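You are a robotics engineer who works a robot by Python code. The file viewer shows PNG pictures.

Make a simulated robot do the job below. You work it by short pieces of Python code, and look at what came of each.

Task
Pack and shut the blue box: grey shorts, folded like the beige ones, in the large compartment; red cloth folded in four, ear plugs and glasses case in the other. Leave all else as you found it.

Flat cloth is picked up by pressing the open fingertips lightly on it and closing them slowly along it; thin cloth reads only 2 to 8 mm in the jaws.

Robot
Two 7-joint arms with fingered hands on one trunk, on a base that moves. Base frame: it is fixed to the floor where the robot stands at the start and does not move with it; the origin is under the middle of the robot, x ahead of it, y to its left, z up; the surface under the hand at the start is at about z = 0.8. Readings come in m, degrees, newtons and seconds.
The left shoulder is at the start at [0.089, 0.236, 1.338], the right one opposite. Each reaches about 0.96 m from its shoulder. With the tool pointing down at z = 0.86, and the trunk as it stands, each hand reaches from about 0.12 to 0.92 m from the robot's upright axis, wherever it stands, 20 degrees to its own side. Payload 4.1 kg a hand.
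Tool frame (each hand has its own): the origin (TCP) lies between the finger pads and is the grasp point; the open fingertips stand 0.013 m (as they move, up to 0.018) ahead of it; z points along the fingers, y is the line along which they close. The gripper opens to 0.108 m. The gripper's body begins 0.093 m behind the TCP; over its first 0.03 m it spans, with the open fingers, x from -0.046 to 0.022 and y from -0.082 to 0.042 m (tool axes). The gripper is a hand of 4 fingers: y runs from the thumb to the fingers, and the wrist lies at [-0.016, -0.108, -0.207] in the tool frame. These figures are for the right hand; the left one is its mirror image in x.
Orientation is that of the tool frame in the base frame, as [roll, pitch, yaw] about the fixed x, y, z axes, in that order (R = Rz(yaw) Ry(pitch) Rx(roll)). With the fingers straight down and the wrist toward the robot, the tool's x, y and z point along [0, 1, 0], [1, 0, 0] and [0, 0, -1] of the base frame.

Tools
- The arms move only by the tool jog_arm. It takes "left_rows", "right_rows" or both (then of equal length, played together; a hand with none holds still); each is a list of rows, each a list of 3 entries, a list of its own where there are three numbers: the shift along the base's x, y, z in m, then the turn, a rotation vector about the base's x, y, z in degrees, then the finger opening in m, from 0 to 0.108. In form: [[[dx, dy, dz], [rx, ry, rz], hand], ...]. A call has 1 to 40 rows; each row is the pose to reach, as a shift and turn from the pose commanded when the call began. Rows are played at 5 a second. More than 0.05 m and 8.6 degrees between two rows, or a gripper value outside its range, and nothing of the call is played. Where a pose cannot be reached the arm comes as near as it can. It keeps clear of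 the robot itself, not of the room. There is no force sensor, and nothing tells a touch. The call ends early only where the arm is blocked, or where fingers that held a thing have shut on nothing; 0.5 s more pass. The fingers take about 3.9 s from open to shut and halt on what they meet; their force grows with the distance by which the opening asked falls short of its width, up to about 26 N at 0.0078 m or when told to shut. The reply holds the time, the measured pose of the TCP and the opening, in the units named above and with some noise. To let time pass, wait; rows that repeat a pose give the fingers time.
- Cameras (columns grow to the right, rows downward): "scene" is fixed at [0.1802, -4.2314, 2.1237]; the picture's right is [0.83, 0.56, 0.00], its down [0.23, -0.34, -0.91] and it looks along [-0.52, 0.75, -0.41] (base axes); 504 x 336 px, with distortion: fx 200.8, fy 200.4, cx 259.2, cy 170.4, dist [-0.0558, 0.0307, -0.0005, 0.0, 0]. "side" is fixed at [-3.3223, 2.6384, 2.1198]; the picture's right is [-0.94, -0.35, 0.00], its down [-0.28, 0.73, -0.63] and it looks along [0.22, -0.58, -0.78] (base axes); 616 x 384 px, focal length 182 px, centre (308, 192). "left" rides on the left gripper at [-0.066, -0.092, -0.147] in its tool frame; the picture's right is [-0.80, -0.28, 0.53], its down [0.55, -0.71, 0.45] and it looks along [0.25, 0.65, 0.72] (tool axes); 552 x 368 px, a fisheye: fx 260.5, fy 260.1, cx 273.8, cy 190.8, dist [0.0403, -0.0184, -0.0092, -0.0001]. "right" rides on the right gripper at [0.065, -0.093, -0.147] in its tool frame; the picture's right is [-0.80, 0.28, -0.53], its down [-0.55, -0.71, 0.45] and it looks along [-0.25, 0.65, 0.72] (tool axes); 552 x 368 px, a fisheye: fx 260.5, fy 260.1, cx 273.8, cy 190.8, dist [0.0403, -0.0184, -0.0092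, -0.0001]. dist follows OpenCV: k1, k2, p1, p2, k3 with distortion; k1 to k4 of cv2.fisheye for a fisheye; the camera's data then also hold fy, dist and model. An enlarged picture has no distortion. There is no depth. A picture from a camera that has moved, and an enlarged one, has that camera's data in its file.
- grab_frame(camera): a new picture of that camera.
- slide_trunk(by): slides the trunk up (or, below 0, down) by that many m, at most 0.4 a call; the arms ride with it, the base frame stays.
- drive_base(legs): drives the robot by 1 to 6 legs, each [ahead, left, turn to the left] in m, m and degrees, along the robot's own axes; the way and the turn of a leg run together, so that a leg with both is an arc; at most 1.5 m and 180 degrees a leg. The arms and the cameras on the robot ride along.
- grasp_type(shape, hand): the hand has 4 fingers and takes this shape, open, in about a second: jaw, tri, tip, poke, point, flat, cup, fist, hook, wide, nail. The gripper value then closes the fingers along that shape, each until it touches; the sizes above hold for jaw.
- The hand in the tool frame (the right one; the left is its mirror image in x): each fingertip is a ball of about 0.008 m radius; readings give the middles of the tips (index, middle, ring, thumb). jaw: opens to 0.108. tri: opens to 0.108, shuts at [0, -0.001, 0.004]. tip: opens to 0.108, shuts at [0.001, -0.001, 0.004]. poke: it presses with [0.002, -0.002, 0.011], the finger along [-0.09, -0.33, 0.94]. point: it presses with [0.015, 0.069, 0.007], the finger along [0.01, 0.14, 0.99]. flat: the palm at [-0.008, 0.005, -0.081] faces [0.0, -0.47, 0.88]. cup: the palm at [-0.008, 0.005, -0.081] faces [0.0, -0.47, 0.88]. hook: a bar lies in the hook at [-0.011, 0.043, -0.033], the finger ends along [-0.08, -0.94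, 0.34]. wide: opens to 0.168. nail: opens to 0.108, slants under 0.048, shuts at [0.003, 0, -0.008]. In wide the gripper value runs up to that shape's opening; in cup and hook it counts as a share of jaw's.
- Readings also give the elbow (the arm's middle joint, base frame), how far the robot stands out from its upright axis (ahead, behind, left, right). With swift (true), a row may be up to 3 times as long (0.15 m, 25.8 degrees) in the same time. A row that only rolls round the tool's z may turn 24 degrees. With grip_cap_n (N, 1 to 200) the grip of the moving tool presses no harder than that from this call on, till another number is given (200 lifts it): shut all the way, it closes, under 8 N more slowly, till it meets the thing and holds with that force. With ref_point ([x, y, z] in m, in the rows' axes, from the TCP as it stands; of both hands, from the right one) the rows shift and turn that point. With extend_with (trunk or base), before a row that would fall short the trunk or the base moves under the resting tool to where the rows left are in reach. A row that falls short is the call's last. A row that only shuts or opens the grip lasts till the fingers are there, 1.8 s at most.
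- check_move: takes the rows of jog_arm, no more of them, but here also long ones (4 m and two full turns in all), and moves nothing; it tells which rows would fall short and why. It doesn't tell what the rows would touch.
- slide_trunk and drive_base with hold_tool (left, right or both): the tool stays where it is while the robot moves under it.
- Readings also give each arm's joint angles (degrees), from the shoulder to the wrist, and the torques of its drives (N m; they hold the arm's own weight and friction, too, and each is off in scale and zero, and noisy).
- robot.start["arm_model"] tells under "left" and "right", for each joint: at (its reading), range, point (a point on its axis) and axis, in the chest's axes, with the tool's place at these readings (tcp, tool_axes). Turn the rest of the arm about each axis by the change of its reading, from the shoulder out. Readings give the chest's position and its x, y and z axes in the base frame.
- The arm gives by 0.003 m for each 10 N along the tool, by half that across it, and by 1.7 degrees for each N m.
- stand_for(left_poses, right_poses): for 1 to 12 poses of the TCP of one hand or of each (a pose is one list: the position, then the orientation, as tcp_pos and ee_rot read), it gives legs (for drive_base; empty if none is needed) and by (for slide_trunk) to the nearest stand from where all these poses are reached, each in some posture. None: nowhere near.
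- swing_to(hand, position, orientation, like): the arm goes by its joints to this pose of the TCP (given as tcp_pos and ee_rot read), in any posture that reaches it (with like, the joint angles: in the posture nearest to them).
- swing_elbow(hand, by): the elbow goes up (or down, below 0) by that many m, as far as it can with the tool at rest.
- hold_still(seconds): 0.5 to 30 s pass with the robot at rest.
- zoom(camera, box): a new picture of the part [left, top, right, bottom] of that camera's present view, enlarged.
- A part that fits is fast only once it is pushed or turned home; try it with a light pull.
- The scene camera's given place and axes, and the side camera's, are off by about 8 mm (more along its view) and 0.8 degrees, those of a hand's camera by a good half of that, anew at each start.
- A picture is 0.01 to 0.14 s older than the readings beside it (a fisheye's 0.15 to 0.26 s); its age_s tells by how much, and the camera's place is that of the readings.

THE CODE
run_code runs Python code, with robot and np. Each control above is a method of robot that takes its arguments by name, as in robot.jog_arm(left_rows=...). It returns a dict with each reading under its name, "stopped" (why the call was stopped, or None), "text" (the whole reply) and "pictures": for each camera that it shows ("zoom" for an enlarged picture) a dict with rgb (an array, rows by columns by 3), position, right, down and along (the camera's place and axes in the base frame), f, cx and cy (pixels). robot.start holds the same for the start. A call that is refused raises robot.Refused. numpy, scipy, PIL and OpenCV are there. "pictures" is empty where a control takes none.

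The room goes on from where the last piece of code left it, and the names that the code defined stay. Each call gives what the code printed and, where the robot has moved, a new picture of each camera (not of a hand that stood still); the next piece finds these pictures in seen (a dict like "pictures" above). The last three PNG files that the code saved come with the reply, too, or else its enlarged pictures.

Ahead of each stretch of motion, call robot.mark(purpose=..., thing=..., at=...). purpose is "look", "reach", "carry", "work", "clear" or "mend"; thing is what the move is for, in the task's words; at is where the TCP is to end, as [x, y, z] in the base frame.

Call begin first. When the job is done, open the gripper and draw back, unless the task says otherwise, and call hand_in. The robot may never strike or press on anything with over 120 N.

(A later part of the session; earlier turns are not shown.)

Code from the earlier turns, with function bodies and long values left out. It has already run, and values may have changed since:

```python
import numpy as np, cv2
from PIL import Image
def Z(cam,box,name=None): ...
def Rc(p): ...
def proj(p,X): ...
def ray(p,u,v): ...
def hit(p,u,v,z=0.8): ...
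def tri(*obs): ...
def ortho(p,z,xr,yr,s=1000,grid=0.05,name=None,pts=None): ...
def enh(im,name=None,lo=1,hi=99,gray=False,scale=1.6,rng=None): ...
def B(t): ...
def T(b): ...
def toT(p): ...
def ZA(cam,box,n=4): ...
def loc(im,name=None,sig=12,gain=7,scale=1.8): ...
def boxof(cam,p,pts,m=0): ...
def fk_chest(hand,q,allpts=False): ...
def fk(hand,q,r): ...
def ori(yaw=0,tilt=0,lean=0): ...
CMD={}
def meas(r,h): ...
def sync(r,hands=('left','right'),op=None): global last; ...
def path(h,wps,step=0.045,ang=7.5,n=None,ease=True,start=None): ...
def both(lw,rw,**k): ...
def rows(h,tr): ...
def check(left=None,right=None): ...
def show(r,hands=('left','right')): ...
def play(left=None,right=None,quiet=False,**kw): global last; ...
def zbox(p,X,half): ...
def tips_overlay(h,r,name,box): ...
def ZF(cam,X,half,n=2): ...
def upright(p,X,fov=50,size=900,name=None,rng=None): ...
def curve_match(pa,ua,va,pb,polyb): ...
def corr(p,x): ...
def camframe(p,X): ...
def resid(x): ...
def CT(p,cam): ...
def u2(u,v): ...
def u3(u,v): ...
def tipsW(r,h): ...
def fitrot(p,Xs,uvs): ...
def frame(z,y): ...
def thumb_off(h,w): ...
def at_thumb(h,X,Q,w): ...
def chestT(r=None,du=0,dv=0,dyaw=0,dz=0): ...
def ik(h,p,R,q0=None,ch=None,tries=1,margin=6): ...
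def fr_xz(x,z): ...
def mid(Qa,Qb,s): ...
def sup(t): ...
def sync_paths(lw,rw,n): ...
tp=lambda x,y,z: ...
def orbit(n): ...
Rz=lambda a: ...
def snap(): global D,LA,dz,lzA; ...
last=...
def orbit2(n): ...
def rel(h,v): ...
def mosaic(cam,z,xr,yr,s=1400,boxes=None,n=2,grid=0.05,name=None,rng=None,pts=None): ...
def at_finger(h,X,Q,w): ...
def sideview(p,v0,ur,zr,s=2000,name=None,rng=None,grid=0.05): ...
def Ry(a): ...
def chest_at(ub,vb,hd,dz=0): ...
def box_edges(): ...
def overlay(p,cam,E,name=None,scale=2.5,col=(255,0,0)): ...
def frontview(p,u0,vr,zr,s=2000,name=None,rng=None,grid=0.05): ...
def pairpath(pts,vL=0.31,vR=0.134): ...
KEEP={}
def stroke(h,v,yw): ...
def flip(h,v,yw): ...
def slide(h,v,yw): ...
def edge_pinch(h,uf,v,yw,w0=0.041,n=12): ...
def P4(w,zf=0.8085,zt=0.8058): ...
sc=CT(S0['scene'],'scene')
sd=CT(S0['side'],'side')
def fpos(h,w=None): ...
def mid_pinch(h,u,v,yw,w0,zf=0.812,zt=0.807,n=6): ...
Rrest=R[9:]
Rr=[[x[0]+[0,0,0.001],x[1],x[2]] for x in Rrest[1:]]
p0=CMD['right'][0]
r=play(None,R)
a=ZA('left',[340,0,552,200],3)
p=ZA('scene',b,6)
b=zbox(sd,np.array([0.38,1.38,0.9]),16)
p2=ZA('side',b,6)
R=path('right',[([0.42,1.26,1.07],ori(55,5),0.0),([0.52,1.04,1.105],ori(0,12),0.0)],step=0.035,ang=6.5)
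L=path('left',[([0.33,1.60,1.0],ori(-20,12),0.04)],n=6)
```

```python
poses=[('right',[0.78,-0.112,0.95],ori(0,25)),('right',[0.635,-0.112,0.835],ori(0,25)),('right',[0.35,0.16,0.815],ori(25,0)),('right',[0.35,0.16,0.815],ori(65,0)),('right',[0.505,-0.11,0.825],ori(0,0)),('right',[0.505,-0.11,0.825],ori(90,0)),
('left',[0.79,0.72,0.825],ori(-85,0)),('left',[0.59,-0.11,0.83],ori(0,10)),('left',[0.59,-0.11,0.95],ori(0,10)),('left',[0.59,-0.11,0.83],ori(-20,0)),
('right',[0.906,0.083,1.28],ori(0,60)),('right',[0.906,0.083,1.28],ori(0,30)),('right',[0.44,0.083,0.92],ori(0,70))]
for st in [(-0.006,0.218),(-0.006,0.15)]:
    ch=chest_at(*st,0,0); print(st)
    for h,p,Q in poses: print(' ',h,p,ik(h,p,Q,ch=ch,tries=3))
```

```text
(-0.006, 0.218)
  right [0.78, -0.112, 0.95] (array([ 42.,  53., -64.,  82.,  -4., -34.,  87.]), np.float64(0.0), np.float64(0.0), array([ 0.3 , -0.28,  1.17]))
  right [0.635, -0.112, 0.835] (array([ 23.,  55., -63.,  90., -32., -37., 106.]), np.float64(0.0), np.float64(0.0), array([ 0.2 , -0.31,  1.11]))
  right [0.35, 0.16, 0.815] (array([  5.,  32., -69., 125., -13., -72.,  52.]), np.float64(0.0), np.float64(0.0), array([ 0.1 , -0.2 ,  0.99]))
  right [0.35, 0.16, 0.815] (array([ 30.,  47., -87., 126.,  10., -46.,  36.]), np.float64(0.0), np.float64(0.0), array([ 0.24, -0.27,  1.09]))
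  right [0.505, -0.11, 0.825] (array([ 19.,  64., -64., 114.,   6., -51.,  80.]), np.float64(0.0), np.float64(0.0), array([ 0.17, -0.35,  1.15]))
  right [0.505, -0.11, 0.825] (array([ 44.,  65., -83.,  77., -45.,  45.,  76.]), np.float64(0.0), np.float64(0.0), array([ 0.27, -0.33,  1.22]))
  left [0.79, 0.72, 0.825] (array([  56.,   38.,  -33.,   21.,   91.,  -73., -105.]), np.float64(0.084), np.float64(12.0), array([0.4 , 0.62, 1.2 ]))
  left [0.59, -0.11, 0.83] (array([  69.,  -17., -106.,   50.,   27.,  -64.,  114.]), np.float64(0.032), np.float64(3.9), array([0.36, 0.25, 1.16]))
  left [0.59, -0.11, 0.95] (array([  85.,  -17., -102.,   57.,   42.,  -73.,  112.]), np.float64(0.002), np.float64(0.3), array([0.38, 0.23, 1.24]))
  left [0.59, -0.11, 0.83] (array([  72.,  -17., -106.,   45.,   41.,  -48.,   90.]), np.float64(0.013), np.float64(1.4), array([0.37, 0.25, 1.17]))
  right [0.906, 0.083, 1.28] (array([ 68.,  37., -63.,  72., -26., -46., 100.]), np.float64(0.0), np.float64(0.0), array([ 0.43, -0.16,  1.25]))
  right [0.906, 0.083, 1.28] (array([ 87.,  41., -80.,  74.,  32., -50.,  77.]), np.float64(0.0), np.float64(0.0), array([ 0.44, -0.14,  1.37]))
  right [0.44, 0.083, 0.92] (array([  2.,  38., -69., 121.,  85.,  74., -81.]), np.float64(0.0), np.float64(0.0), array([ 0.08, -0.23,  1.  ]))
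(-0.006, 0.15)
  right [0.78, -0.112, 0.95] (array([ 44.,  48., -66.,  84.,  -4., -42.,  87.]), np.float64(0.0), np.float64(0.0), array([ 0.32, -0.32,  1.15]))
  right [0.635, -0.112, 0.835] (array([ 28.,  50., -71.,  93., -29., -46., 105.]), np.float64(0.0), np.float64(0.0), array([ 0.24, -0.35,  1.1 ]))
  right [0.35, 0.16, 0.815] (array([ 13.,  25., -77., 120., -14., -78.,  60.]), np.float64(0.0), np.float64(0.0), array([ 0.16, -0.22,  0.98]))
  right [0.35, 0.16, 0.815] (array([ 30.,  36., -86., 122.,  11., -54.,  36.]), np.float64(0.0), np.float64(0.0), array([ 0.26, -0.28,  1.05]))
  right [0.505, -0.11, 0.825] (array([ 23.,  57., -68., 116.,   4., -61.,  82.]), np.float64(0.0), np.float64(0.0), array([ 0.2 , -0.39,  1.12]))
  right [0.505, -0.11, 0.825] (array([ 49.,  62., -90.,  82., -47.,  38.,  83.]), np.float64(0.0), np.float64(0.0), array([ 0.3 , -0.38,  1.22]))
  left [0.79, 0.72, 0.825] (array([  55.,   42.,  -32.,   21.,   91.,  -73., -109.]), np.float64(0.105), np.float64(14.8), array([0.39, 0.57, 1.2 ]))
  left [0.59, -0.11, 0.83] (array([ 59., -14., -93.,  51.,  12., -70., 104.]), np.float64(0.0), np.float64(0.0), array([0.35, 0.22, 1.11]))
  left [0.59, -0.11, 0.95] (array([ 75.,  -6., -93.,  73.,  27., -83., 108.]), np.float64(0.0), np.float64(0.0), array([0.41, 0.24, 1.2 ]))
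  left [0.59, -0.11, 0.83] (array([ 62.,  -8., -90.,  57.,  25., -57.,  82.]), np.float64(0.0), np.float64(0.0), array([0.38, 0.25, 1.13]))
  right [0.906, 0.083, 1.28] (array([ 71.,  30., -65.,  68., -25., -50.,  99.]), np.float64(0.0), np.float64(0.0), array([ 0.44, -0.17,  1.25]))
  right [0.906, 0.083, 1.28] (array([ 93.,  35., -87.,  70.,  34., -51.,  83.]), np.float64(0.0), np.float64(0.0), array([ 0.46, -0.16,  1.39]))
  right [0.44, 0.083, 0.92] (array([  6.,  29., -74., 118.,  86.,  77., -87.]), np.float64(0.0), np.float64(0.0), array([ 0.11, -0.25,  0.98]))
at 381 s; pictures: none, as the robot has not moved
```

```python
for st in [(-0.006,0.218),(0.02,0.218),(-0.006,0.28)]:
    ch=chest_at(*st,0,0); print(st)
    for yw in (90,-90):
        for ln in (10,20,30):
            Q=Ry(ln)@ori(yw,0); Q2=Rz(-yw)@Q
            print(' ',yw,ln,ik('left',[0.78,0.72,0.825],Q,ch=ch,tries=4)[:3],ik('left',[0.59,-0.10,0.83],Q2,ch=ch,tries=4)[:3],ik('left',[0.59,-0.10,0.95],Q2,ch=ch,tries=2)[1:3])
cl=KEEP['caseL']; print(type(cl), cl.keys() if hasattr(cl,'keys') else '')
Image.fromarray(cl['rgb']).save('o1.png')
```

```text
(-0.006, 0.218)
  90 10 (array([ 61.,  18.,  81.,  21.,  90.,  52., -98.]), np.float64(0.002), np.float64(0.2)) (array([  71.,  -17., -106.,   46.,   38.,  -53.,  113.]), np.float64(0.006), np.float64(0.6)) (np.float64(0.0), np.float64(0.0))
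  90 20 (array([ 46.,  30., -49.,  35.,  16., -63., 126.]), np.float64(0.0), np.float64(0.0)) (array([ 59., -14., -90.,  47.,  18., -50., 111.]), np.float64(0.0), np.float64(0.0)) (np.float64(0.0), np.float64(0.0))
  90 30 (array([ 38.,  22., -15.,  39., -16., -57., 123.]), np.float64(0.0), np.float64(0.0)) (array([ 53., -10., -83.,  51.,   7., -43., 115.]), np.float64(0.0), np.float64(0.0)) (np.float64(0.0), np.float64(0.0))
  -90 10 (array([  55.,   38.,  -29.,   21.,   91.,  -72., -116.]), np.float64(0.066), np.float64(9.2)) (array([  74.,  -17., -104.,   50.,   42.,  -67.,  101.]), np.float64(0.046), np.float64(5.9)) (np.float64(0.018), np.float64(2.5))
  -90 20 (array([  53.,   38.,  -23.,   21.,   91.,  -69., -124.]), np.float64(0.05), np.float64(6.7)) (array([  74.,  -17., -104.,   52.,   43.,  -74.,   96.]), np.float64(0.066), np.float64(9.1)) (np.float64(0.039), np.float64(5.7))
  -90 30 (array([  51.,   38.,  -16.,   21.,   90.,  -66., -134.]), np.float64(0.036), np.float64(4.7)) (array([  74.,  -17., -103.,   53.,   42.,  -79.,   91.]), np.float64(0.087), np.float64(12.4)) (np.float64(0.061), np.float64(9.0))
(0.02, 0.218)
  90 10 (array([ 49.,  33., -57.,  38.,  27., -70., 120.]), np.float64(0.0), np.float64(0.0)) (array([  68.,  -17., -101.,   49.,   32.,  -58.,  112.]), np.float64(0.0), np.float64(0.0)) (np.float64(0.0), np.float64(0.0))
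  90 20 (array([ 41.,  36., -49.,  49.,  16., -69., 129.]), np.float64(0.0), np.float64(0.0)) (array([ 57., -12., -88.,  54.,  14., -55., 112.]), np.float64(0.0), np.float64(0.0)) (np.float64(0.0), np.float64(0.0))
  90 30 (array([ 32.,  21., -10.,  49., -19., -60., 119.]), np.float64(0.0), np.float64(0.0)) (array([ 50.,  -9., -83.,  57.,   3., -48., 115.]), np.float64(0.0), np.float64(0.0)) (np.float64(0.0), np.float64(0.0))
  -90 10 (array([  54.,   39.,  -28.,   21.,   91.,  -74., -117.]), np.float64(0.052), np.float64(7.3)) (array([  73.,  -17., -103.,   53.,   41.,  -71.,  103.]), np.float64(0.041), np.float64(5.5)) (np.float64(0.014), np.float64(2.0))
  -90 20 (array([  52.,   39.,  -22.,   21.,   91.,  -71., -125.]), np.float64(0.036), np.float64(4.9)) (array([  73.,  -17., -103.,   55.,   41.,  -77.,   98.]), np.float64(0.062), np.float64(8.7)) (np.float64(0.036), np.float64(5.2))
  -90 30 (array([  49.,   39.,  -14.,   21.,   90.,  -68., -135.]), np.float64(0.023), np.float64(3.0)) (array([  74.,  -17., -103.,   56.,   41.,  -82.,   93.]), np.float64(0.083), np.float64(12.0)) (np.float64(0.058), np.float64(8.5))
(-0.006, 0.28)
  90 10 (array([ 56.,  26., -70.,  28.,  38., -68., 124.]), np.float64(0.0), np.float64(0.0)) (array([  72.,  -17., -105.,   48.,   36.,  -51.,  116.]), np.float64(0.047), np.float64(4.8)) (np.float64(0.015), np.float64(1.7))
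  90 20 (array([ 45.,  28., -49.,  42.,  13., -70., 130.]), np.float64(0.0), np.float64(0.0)) (array([  70.,  -17., -107.,   45.,   31.,  -44.,  124.]), np.float64(0.031), np.float64(2.6)) (np.float64(0.0), np.float64(0.0))
  90 30 (array([ 37.,  23., -29.,  47.,  -9., -65., 131.]), np.float64(0.0), np.float64(0.0)) (array([  67.,  -17., -108.,   41.,   23.,  -35.,  135.]), np.float64(0.016), np.float64(1.0)) (np.float64(0.0), np.float64(0.0))
  -90 10 (array([  56.,   35.,  -30.,   21.,   91.,  -72., -113.]), np.float64(0.049), np.float64(6.8)) (array([  75.,  -17., -103.,   52.,   42.,  -65.,  103.]), np.float64(0.085), np.float64(10.6)) (np.float64(0.056), np.float64(7.5))
  -90 20 (array([  54.,   35.,  -25.,   21.,   91.,  -68., -122.]), np.float64(0.032), np.float64(4.3)) (array([  76.,  -17., -103.,   53.,   42.,  -70.,   98.]), np.float64(0.104), np.float64(13.9)) (np.float64(0.077), np.float64(10.8))
  -90 30 (array([  52.,   34.,  -18.,   21.,   90.,  -65., -131.]), np.float64(0.018), np.float64(2.3)) (array([  76.,  -17., -103.,   55.,   43.,  -76.,   93.]), np.float64(0.124), np.float64(17.4)) (np.float64(0.098), np.float64(14.2))
<class 'dict'> dict_keys(['position', 'right', 'down', 'along', 'f', 'cx', 'cy', 'age_s', 'rgb', 'f32'])
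at 381 s; pictures: o1.png
```

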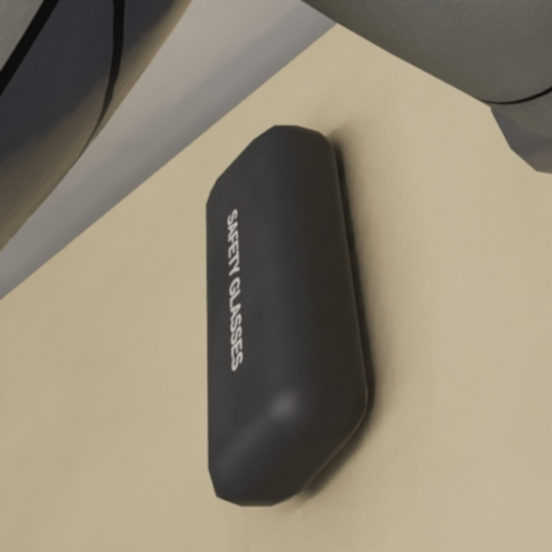

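```python
robot.mark(purpose='carry',thing='red cloth',at=B([0.645,-0.11,1.105]).tolist())
r=play(L,R)
if not r['stopped']:
    r=robot.drive_base(legs=[[0.140,-1.139,0.9]]); sync(r); print(r['stopped']); 
    xy=r['robot x, y, heading']; print(T([xy[0],xy[1],0]),xy[2]+7); show(r)
    b=zbox(sc,np.array([0.62,-0.11,0.98]),26)
    p=ZA('scene',b,4)
    sideview(CT(p,'scene'),-0.11,(0.35,0.95),(0.76,1.25),s=1500,name='o2.png',grid=0.05)
```

```text
left T [0.3298 1.601  1.0007] err [-0.0002  0.001   0.0007] rot err 0.2 w 0.038 q [50.6, 86.4, -100.7, 141.7, -16.4, -48.5, 100.9] tq [10.86, 10.21, 6.83, 4.35, -0.89, -0.1, -0.06] elbow [0.09 1.95 1.33]
right T [0.5195 1.041  1.1054] err [-0.0005  0.001   0.0004] rot err 0.3 w 0.0087 q [96.0, 78.1, -121.6, 121.7, 19.5, -42.2, 105.9] tq [20.66, 5.59, 8.39, -0.66, -1.13, -0.18, 0.13] elbow [0.16 0.81 1.45]
t 384.9 stopped None
None
[-0.0135335   0.23248358  0.        ] -0.2999999999999998
left T [0.4443 0.4865 1.0003] err [0. 0. 0.] rot err 0.0 w 0.038 q [50.6, 86.3, -100.7, 141.6, -16.4, -48.5, 100.9] tq [11.3, 10.0, 6.13, 4.94, -1.04, -0.15, 0.0] elbow [0.2  0.83 1.33]
right T [ 0.645  -0.0694  1.1054] err [0. 0. 0.] rot err 0.0 w 0.0087 q [96.0, 78.0, -121.6, 121.7, 19.5, -42.2, 105.9] tq [20.6, 6.51, 8.31, -0.55, -1.19, -0.21, 0.0] elbow [ 0.29 -0.31  1.45]
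t 391.3 stopped None
at 392 s; pictures: scene, right, left, side, o2.png
```

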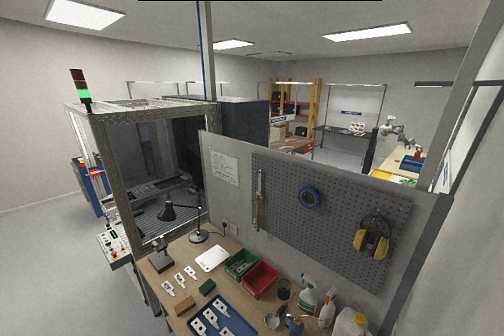

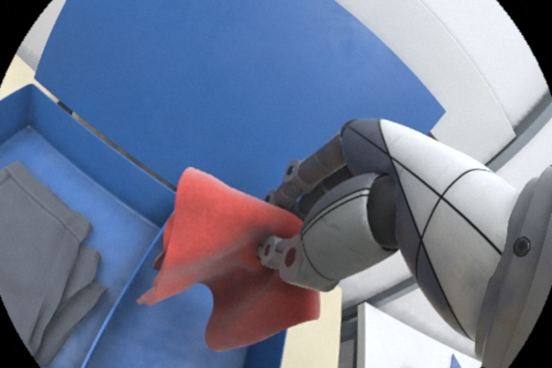

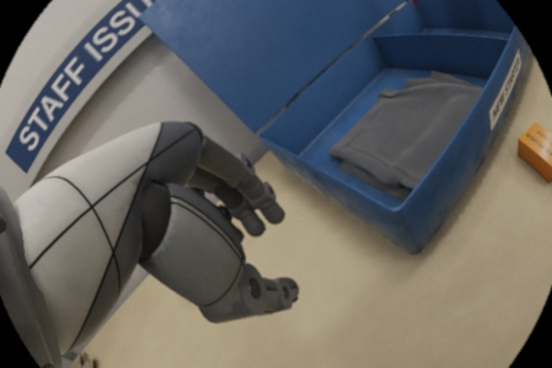

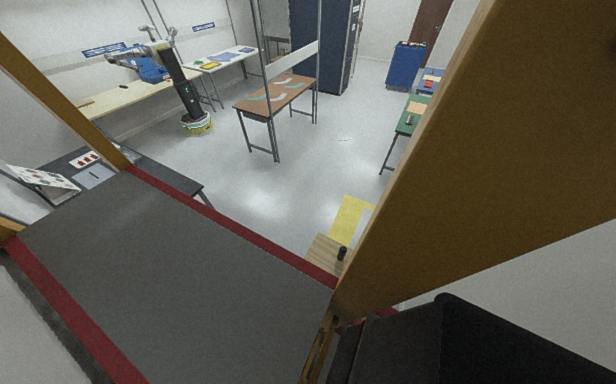

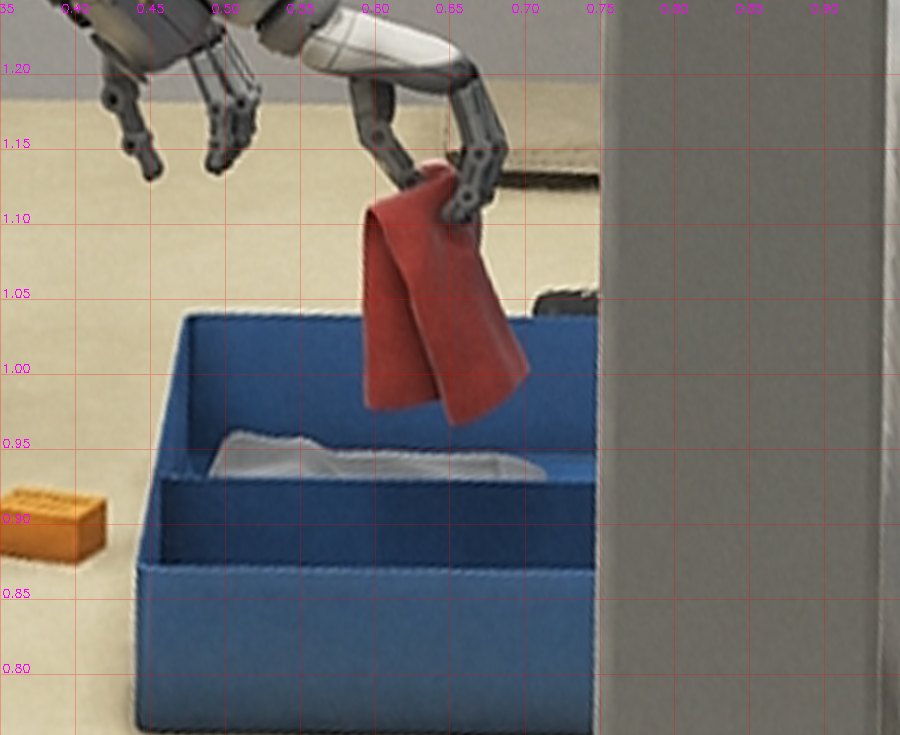

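```python
pr=robot.grab_frame(camera='right')['pictures']['right']
overlay(pr,'right',box_edges(),'o1.png')
a=ZA('right',[100,150,340,368],3); Image.fromarray(a['rgb']).resize((1104,1104*a['rgb'].shape[0]//a['rgb'].shape[1]),Image.BICUBIC).save('o2.png')
b=zbox(sc,np.array([0.645,-0.07,1.05]),13)
p=ZA('scene',b,6)
sideview(CT(p,'scene'),-0.10,(0.52,0.78),(0.92,1.18),s=3000,name='o3.png',grid=0.025)
print(last['right_fingertips'])
```

```text
[[0.0114, 0.0137, 0.0043], [-0.0107, 0.0159, 0.0046], [-0.0276, 0.0075, 0.001], [0.0021, -0.0048, 0.001]]
at 392 s; pictures: o1.png, o2.png, o3.png
```

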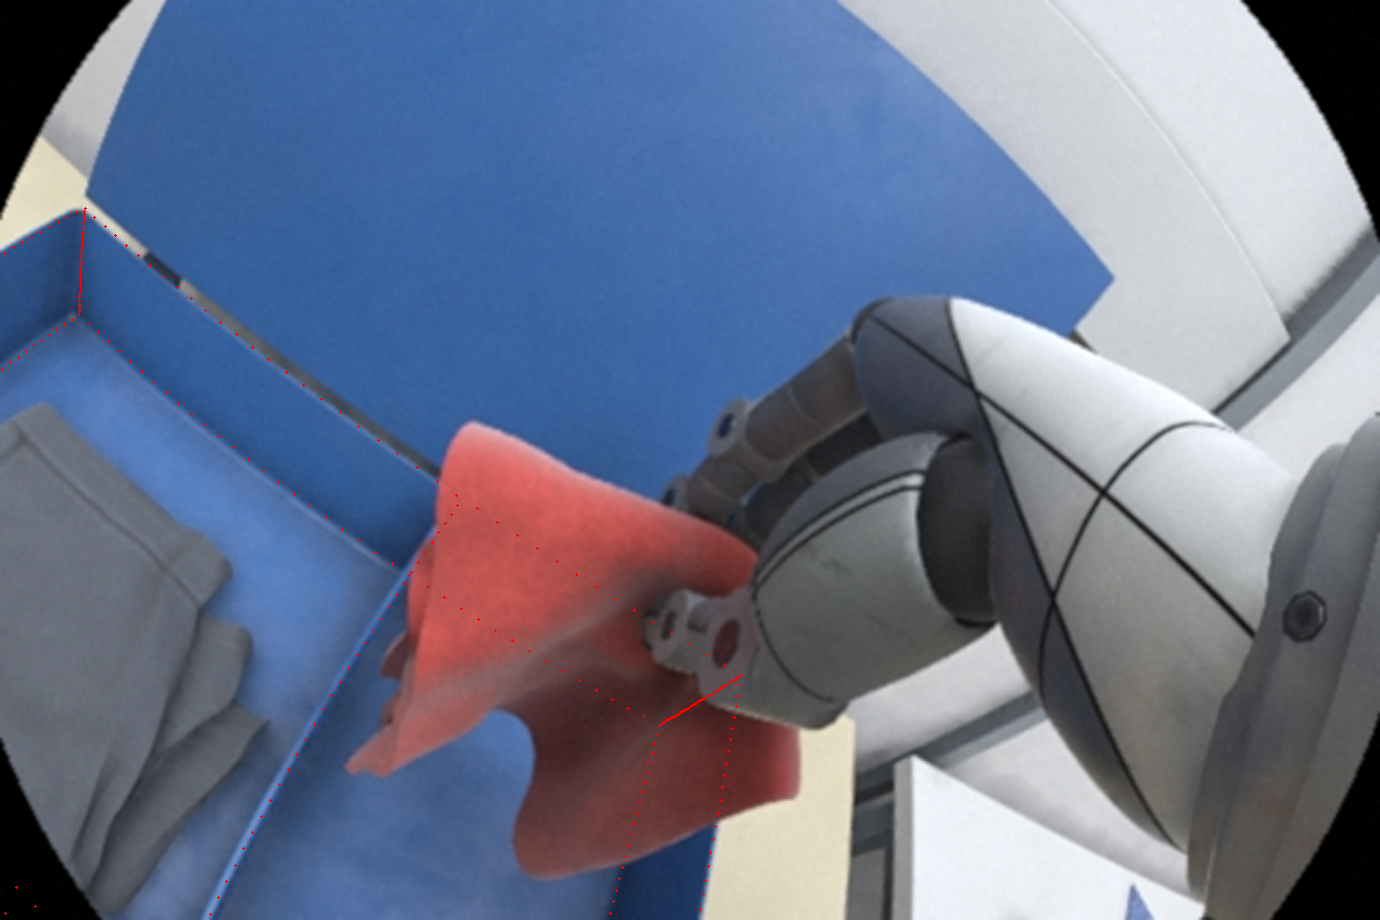

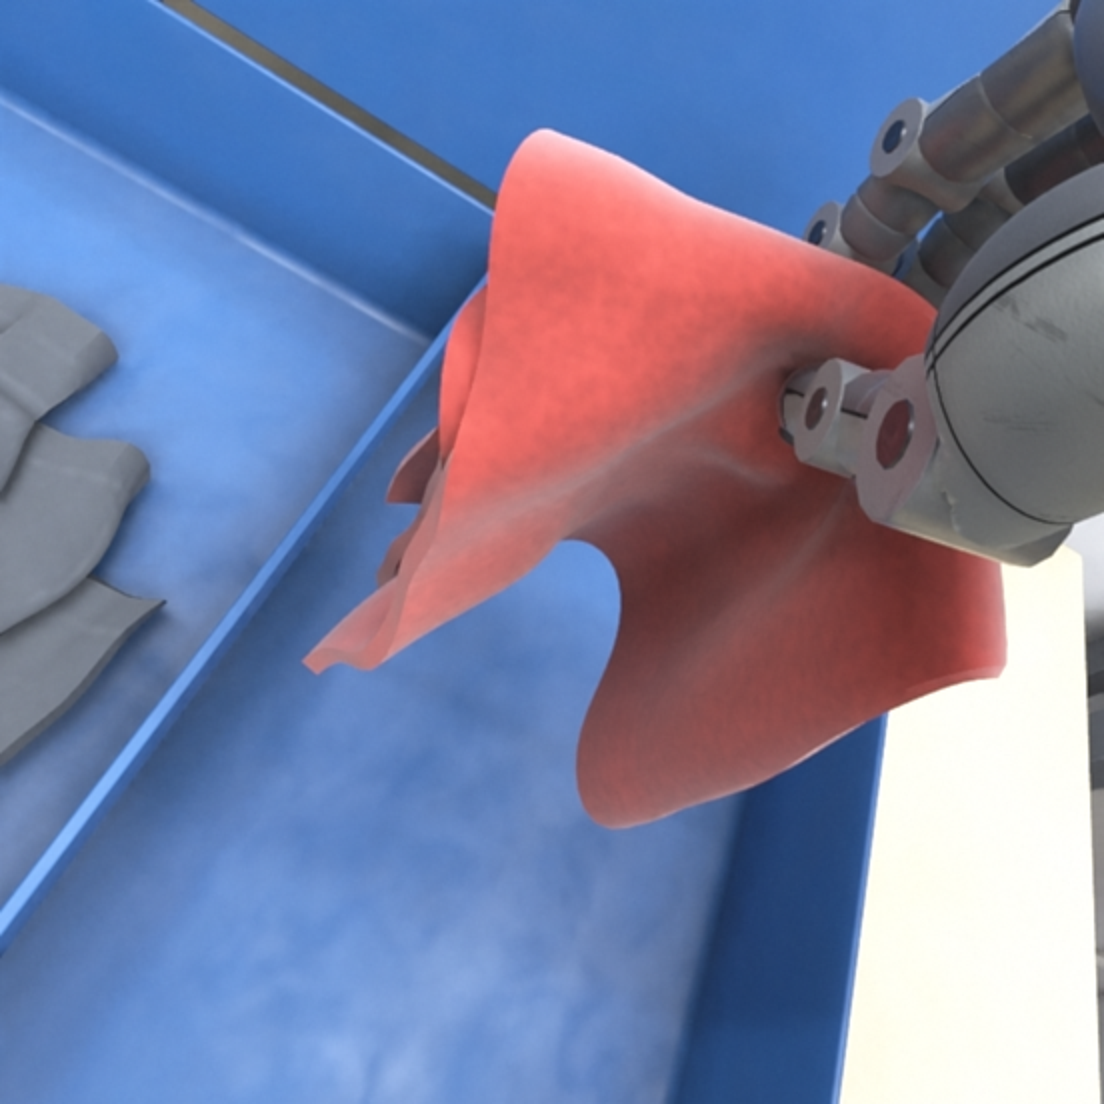

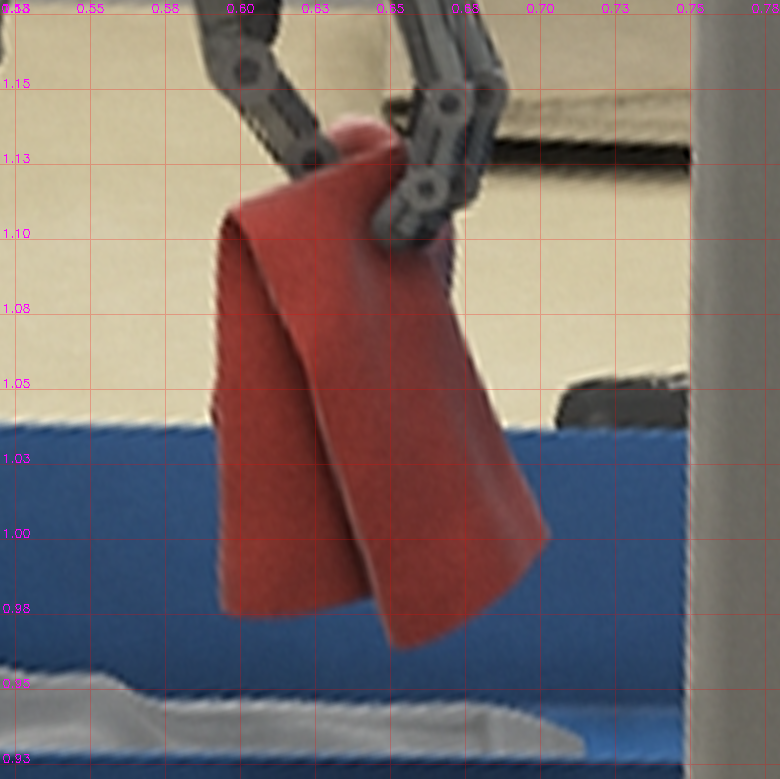

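```python
R=path('right',[([0.70,-0.108,1.075],ori(5,24),0.0),([0.738,-0.114,1.01],ori(8,32),0.0),([0.742,-0.114,0.95],ori(8,35),0.0)],step=0.025,ang=5)
print(len(R)); c=check(None,R)
if 'every row' in c['text']:
    robot.mark(purpose='carry',thing='red cloth',at=B([0.742,-0.114,0.95]).tolist())
    r=play(None,R)
    a=ZA('right',[60,130,380,368],3); Image.fromarray(a['rgb']).resize((1104,1104*a['rgb'].shape[0]//a['rgb'].shape[1]),Image.BICUBIC).save('o2.png')
    im1,_=mosaic('right',0.81,(0.5,0.85),(-0.25,0.05),s=2200,boxes=[[60,130,380,368]],n=2,grid=0.025,name='o1.png')
```

```text
9
CHECK every row is in reach
right fingertips at the last pose, as now bent (base frame): [[0.736, -0.192, 0.955], [0.739, -0.213, 0.955], [0.73, -0.231, 0.954], [0.719, -0.202, 0.946]]
right T [ 0.7425 -0.1139  0.9504] err [0.0005 0.0001 0.0004] rot err 0.1 w 0.0085 q [50.0, 63.7, -86.1, 78.7, -52.3, -27.1, 145.3] tq [22.24, 19.94, 8.42, 1.65, 0.13, -1.47, 0.03] elbow [ 0.29 -0.3   1.23]
t 395.1 stopped None
at 395 s; pictures: scene, right, side, o2.png, o1.png
```

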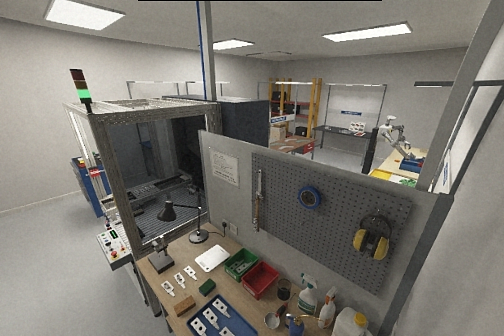

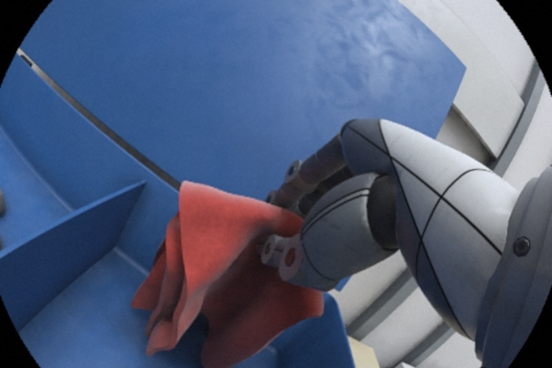

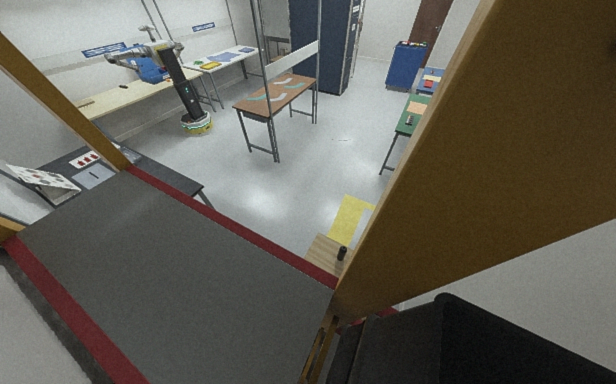

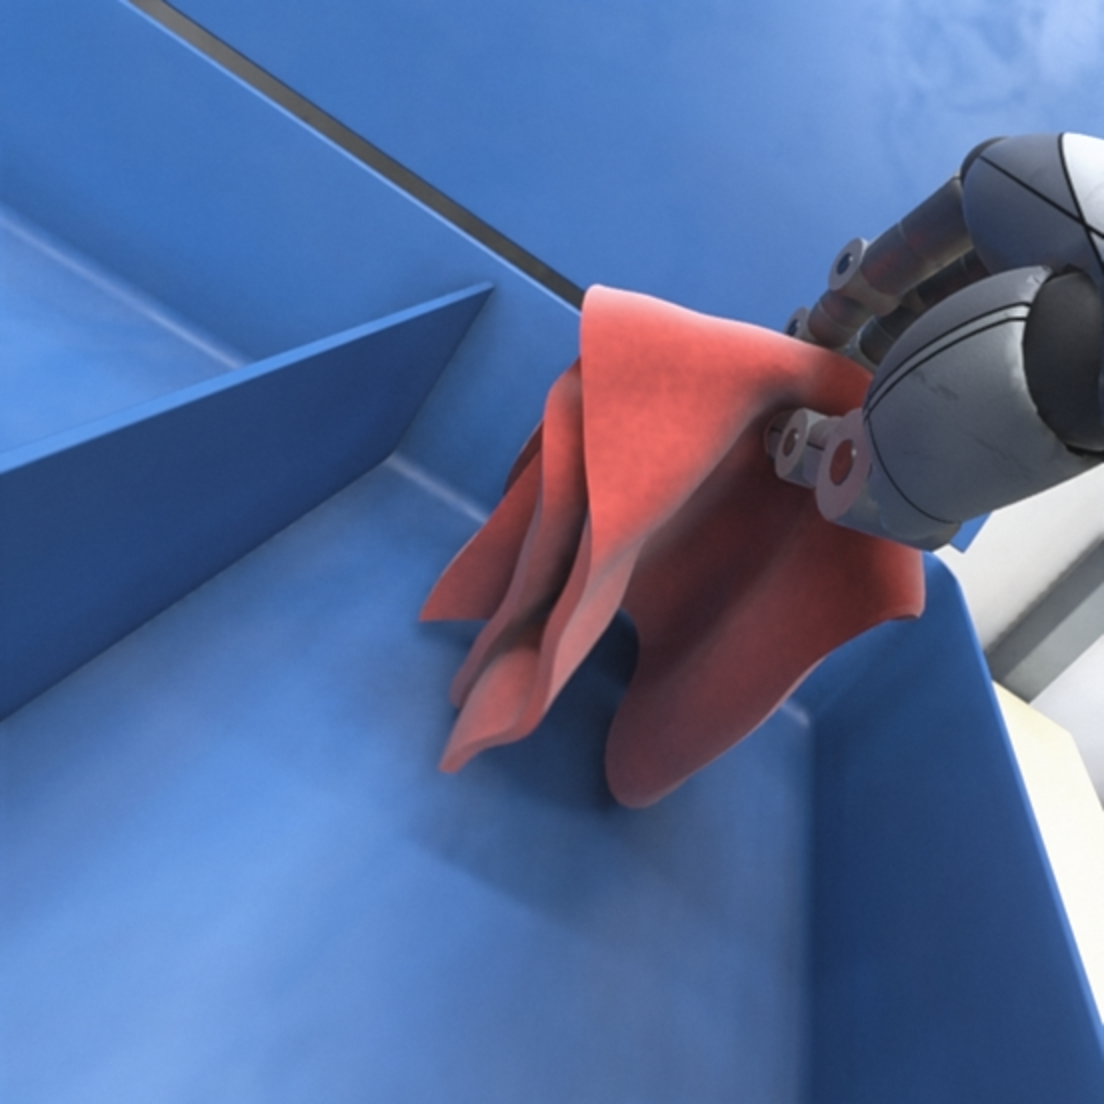

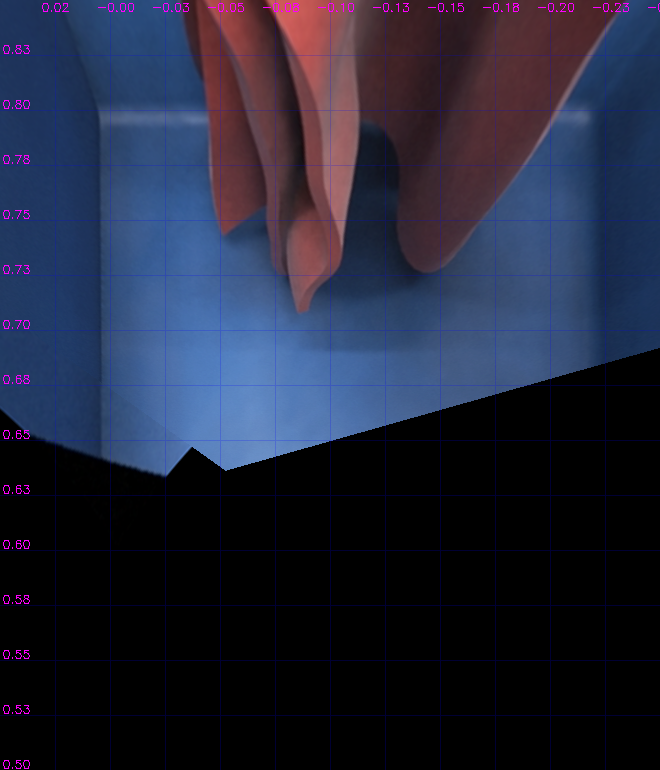

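```python
R=path('right',[([0.74,-0.114,0.975],ori(6,15),0.0),([0.745,-0.114,0.968],ori(6,-7),0.0)],step=0.025,ang=6)
print(len(R)); c=check(None,R)
if 'every row' in c['text']:
    robot.mark(purpose='mend',thing='red cloth',at=B([0.745,-0.114,0.968]).tolist())
    r=play(None,R)
    a=ZA('right',[60,130,380,368],3); Image.fromarray(a['rgb']).resize((1104,1104*a['rgb'].shape[0]//a['rgb'].shape[1]),Image.BICUBIC).save('o2.png')
    im1,_=mosaic('right',0.83,(0.5,0.85),(-0.25,0.05),s=2200,boxes=[[60,130,380,368]],n=2,grid=0.025,name='o1.png')
```

```text
8
CHECK every row is in reach
right fingertips at the last pose, as now bent (base frame): [[0.74, -0.194, 0.961], [0.741, -0.214, 0.961], [0.733, -0.232, 0.966], [0.723, -0.202, 0.968]]
right T [ 0.7453 -0.1136  0.9678] err [ 0.0003  0.0004 -0.0002] rot err 0.1 w 0.0062 q [97.9, 49.0, -145.3, 83.1, 66.4, -7.0, 78.3] tq [27.89, 9.23, 4.33, -4.73, -0.4, 0.47, -0.05] elbow [ 0.41 -0.17  1.42]
t 398.2 stopped None
at 399 s; pictures: scene, right, side, o2.png, o1.png
```

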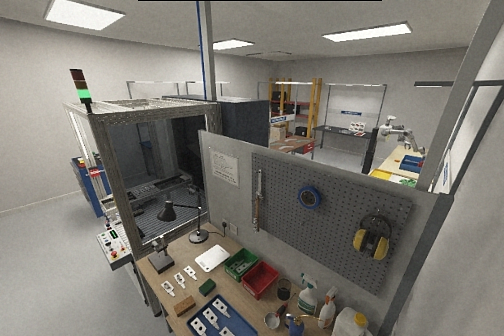

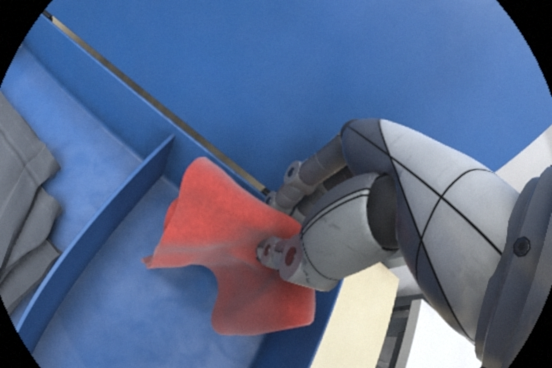

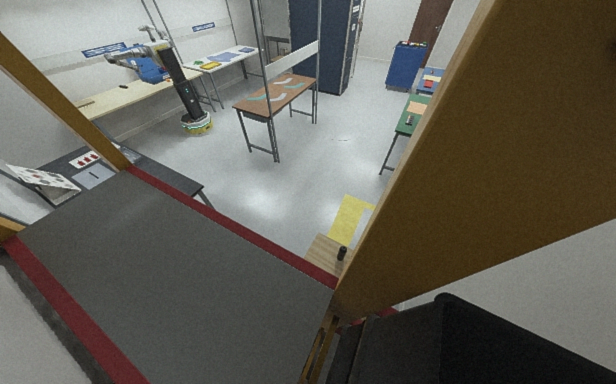

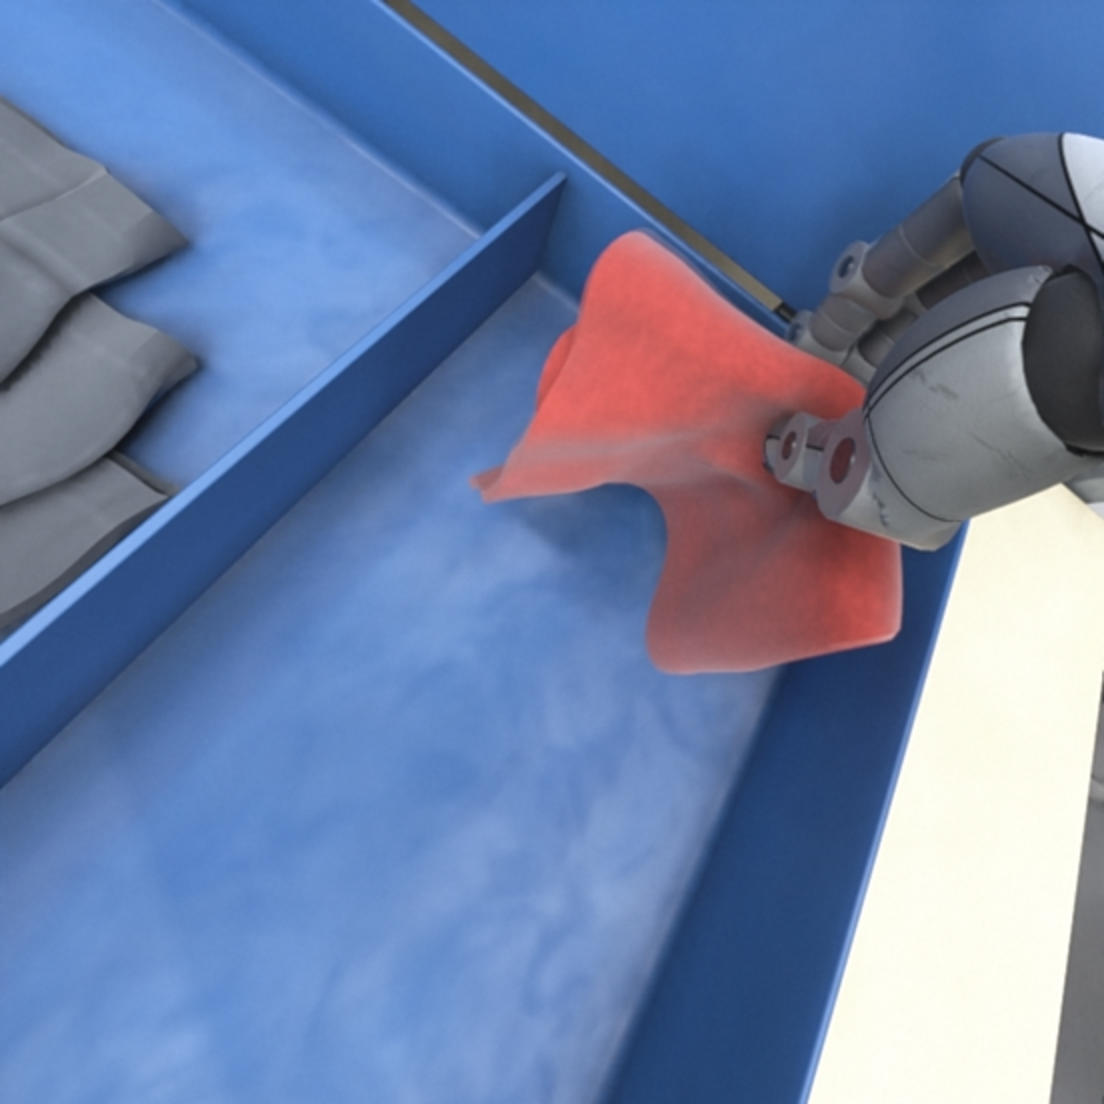

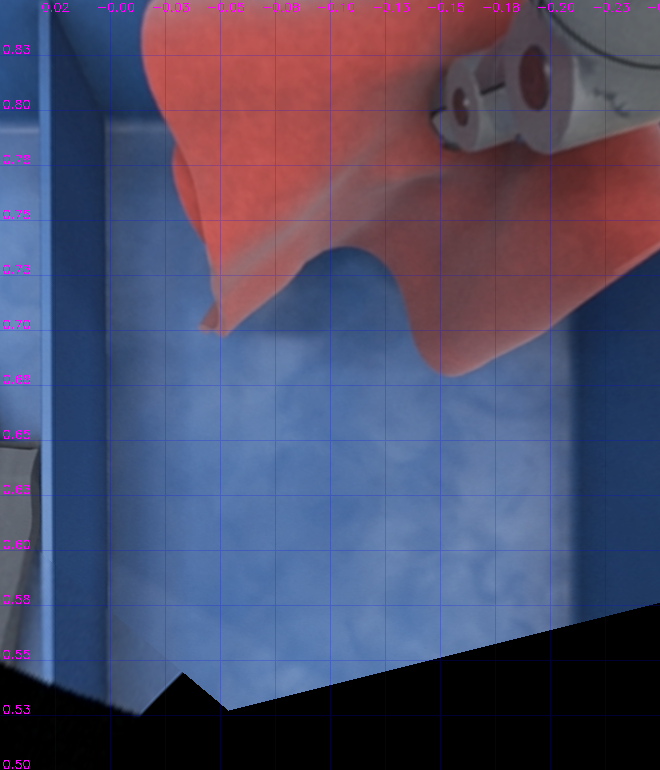

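```python
R=path('right',[([0.63,-0.113,0.968],ori(6,-3),0.0),([0.54,-0.112,0.958],ori(6,0),0.0)],step=0.035)
R+=path('right',[([0.545,-0.112,0.94],ori(6,0),0.0),([0.585,-0.112,0.926],ori(6,-3),0.0),([0.63,-0.112,0.898],ori(6,-8),0.0)],step=0.018,start=R[-1])
R2=path('right',[([0.67,-0.112,0.86],ori(6,-15),0.0),([0.695,-0.112,0.836],ori(6,-22),0.0)],step=0.018,start=R[-1])
print(len(R),len(R2)); c=check(None,R+R2)
if 'every row' in c['text']:
    robot.mark(purpose='carry',thing='red cloth',at=B([0.695,-0.112,0.836]).tolist())
    r=play(None,R)
    a=ZA('right',[40,130,380,368],2); Image.fromarray(a['rgb']).resize((1104,1104*a['rgb'].shape[0]//a['rgb'].shape[1]),Image.BICUBIC).save('o2.png')
```

```text
14 6
CHECK every row is in reach
right fingertips at the last pose, as now bent (base frame): [[0.687, -0.186, 0.827], [0.688, -0.206, 0.826], [0.682, -0.224, 0.833], [0.671, -0.194, 0.836]]
right T [ 0.6307 -0.1126  0.8982] err [ 0.0007 -0.0006  0.0002] rot err 0.3 w 0.0062 q [77.4, 65.2, -121.2, 99.7, 32.2, -25.4, 90.6] tq [22.59, 12.3, 7.55, -0.94, -0.8, 0.08, 0.01] elbow [ 0.34 -0.28  1.35]
t 403.7 stopped None
at 404 s; pictures: scene, right, side, o2.png
```

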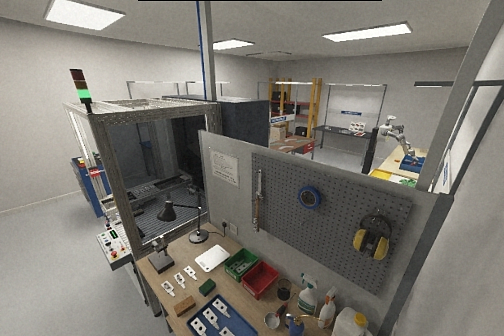

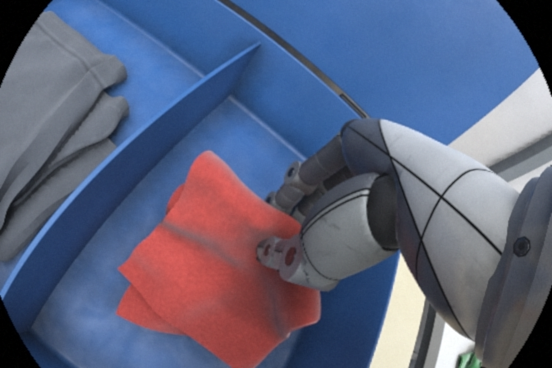

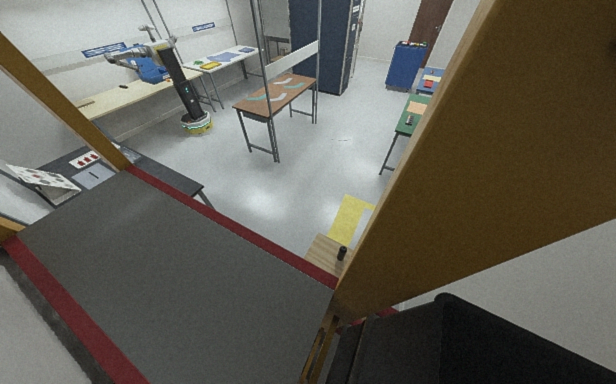

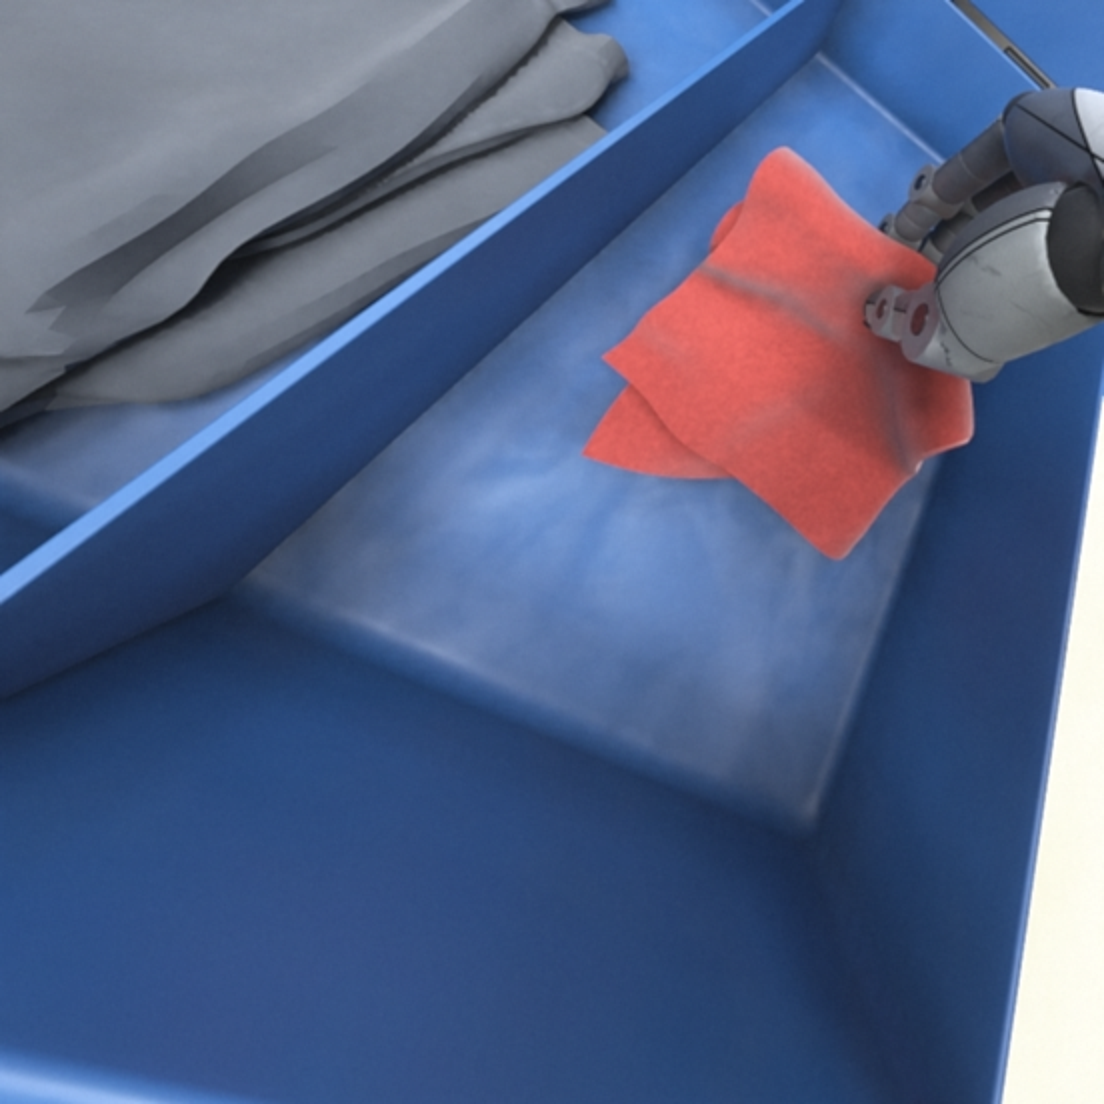

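```python
R2=path('right',[([0.678,-0.112,0.86],ori(6,-15),0.0),([0.712,-0.112,0.838],ori(6,-22),0.0)],step=0.018)
c=check(None,R2)
if 'every row' in c['text']:
    r=play(None,R2)
    a=ZA('right',[60,120,380,368],2); Image.fromarray(a['rgb']).resize((1104,1104*a['rgb'].shape[0]//a['rgb'].shape[1]),Image.BICUBIC).save('o2.png')
    im1,_=mosaic('right',0.82,(0.5,0.85),(-0.25,0.05),s=2200,boxes=[[60,130,380,368]],n=2,grid=0.025,name='o1.png')
```

```text
CHECK every row is in reach
right fingertips at the last pose, as now bent (base frame): [[0.704, -0.188, 0.829], [0.705, -0.208, 0.828], [0.699, -0.226, 0.835], [0.688, -0.196, 0.838]]
right T [ 0.7127 -0.1123  0.838 ] err [ 0.0007 -0.0003  0.    ] rot err 0.2 w 0.0055 q [77.8, 41.6, -120.6, 62.8, 105.1, -29.8, 28.7] tq [28.27, 13.68, 5.93, -4.36, -0.97, 0.68, 0.03] elbow [ 0.42 -0.16  1.29]
t 406.3 stopped None
at 406 s; pictures: scene, right, side, o2.png, o1.png
```

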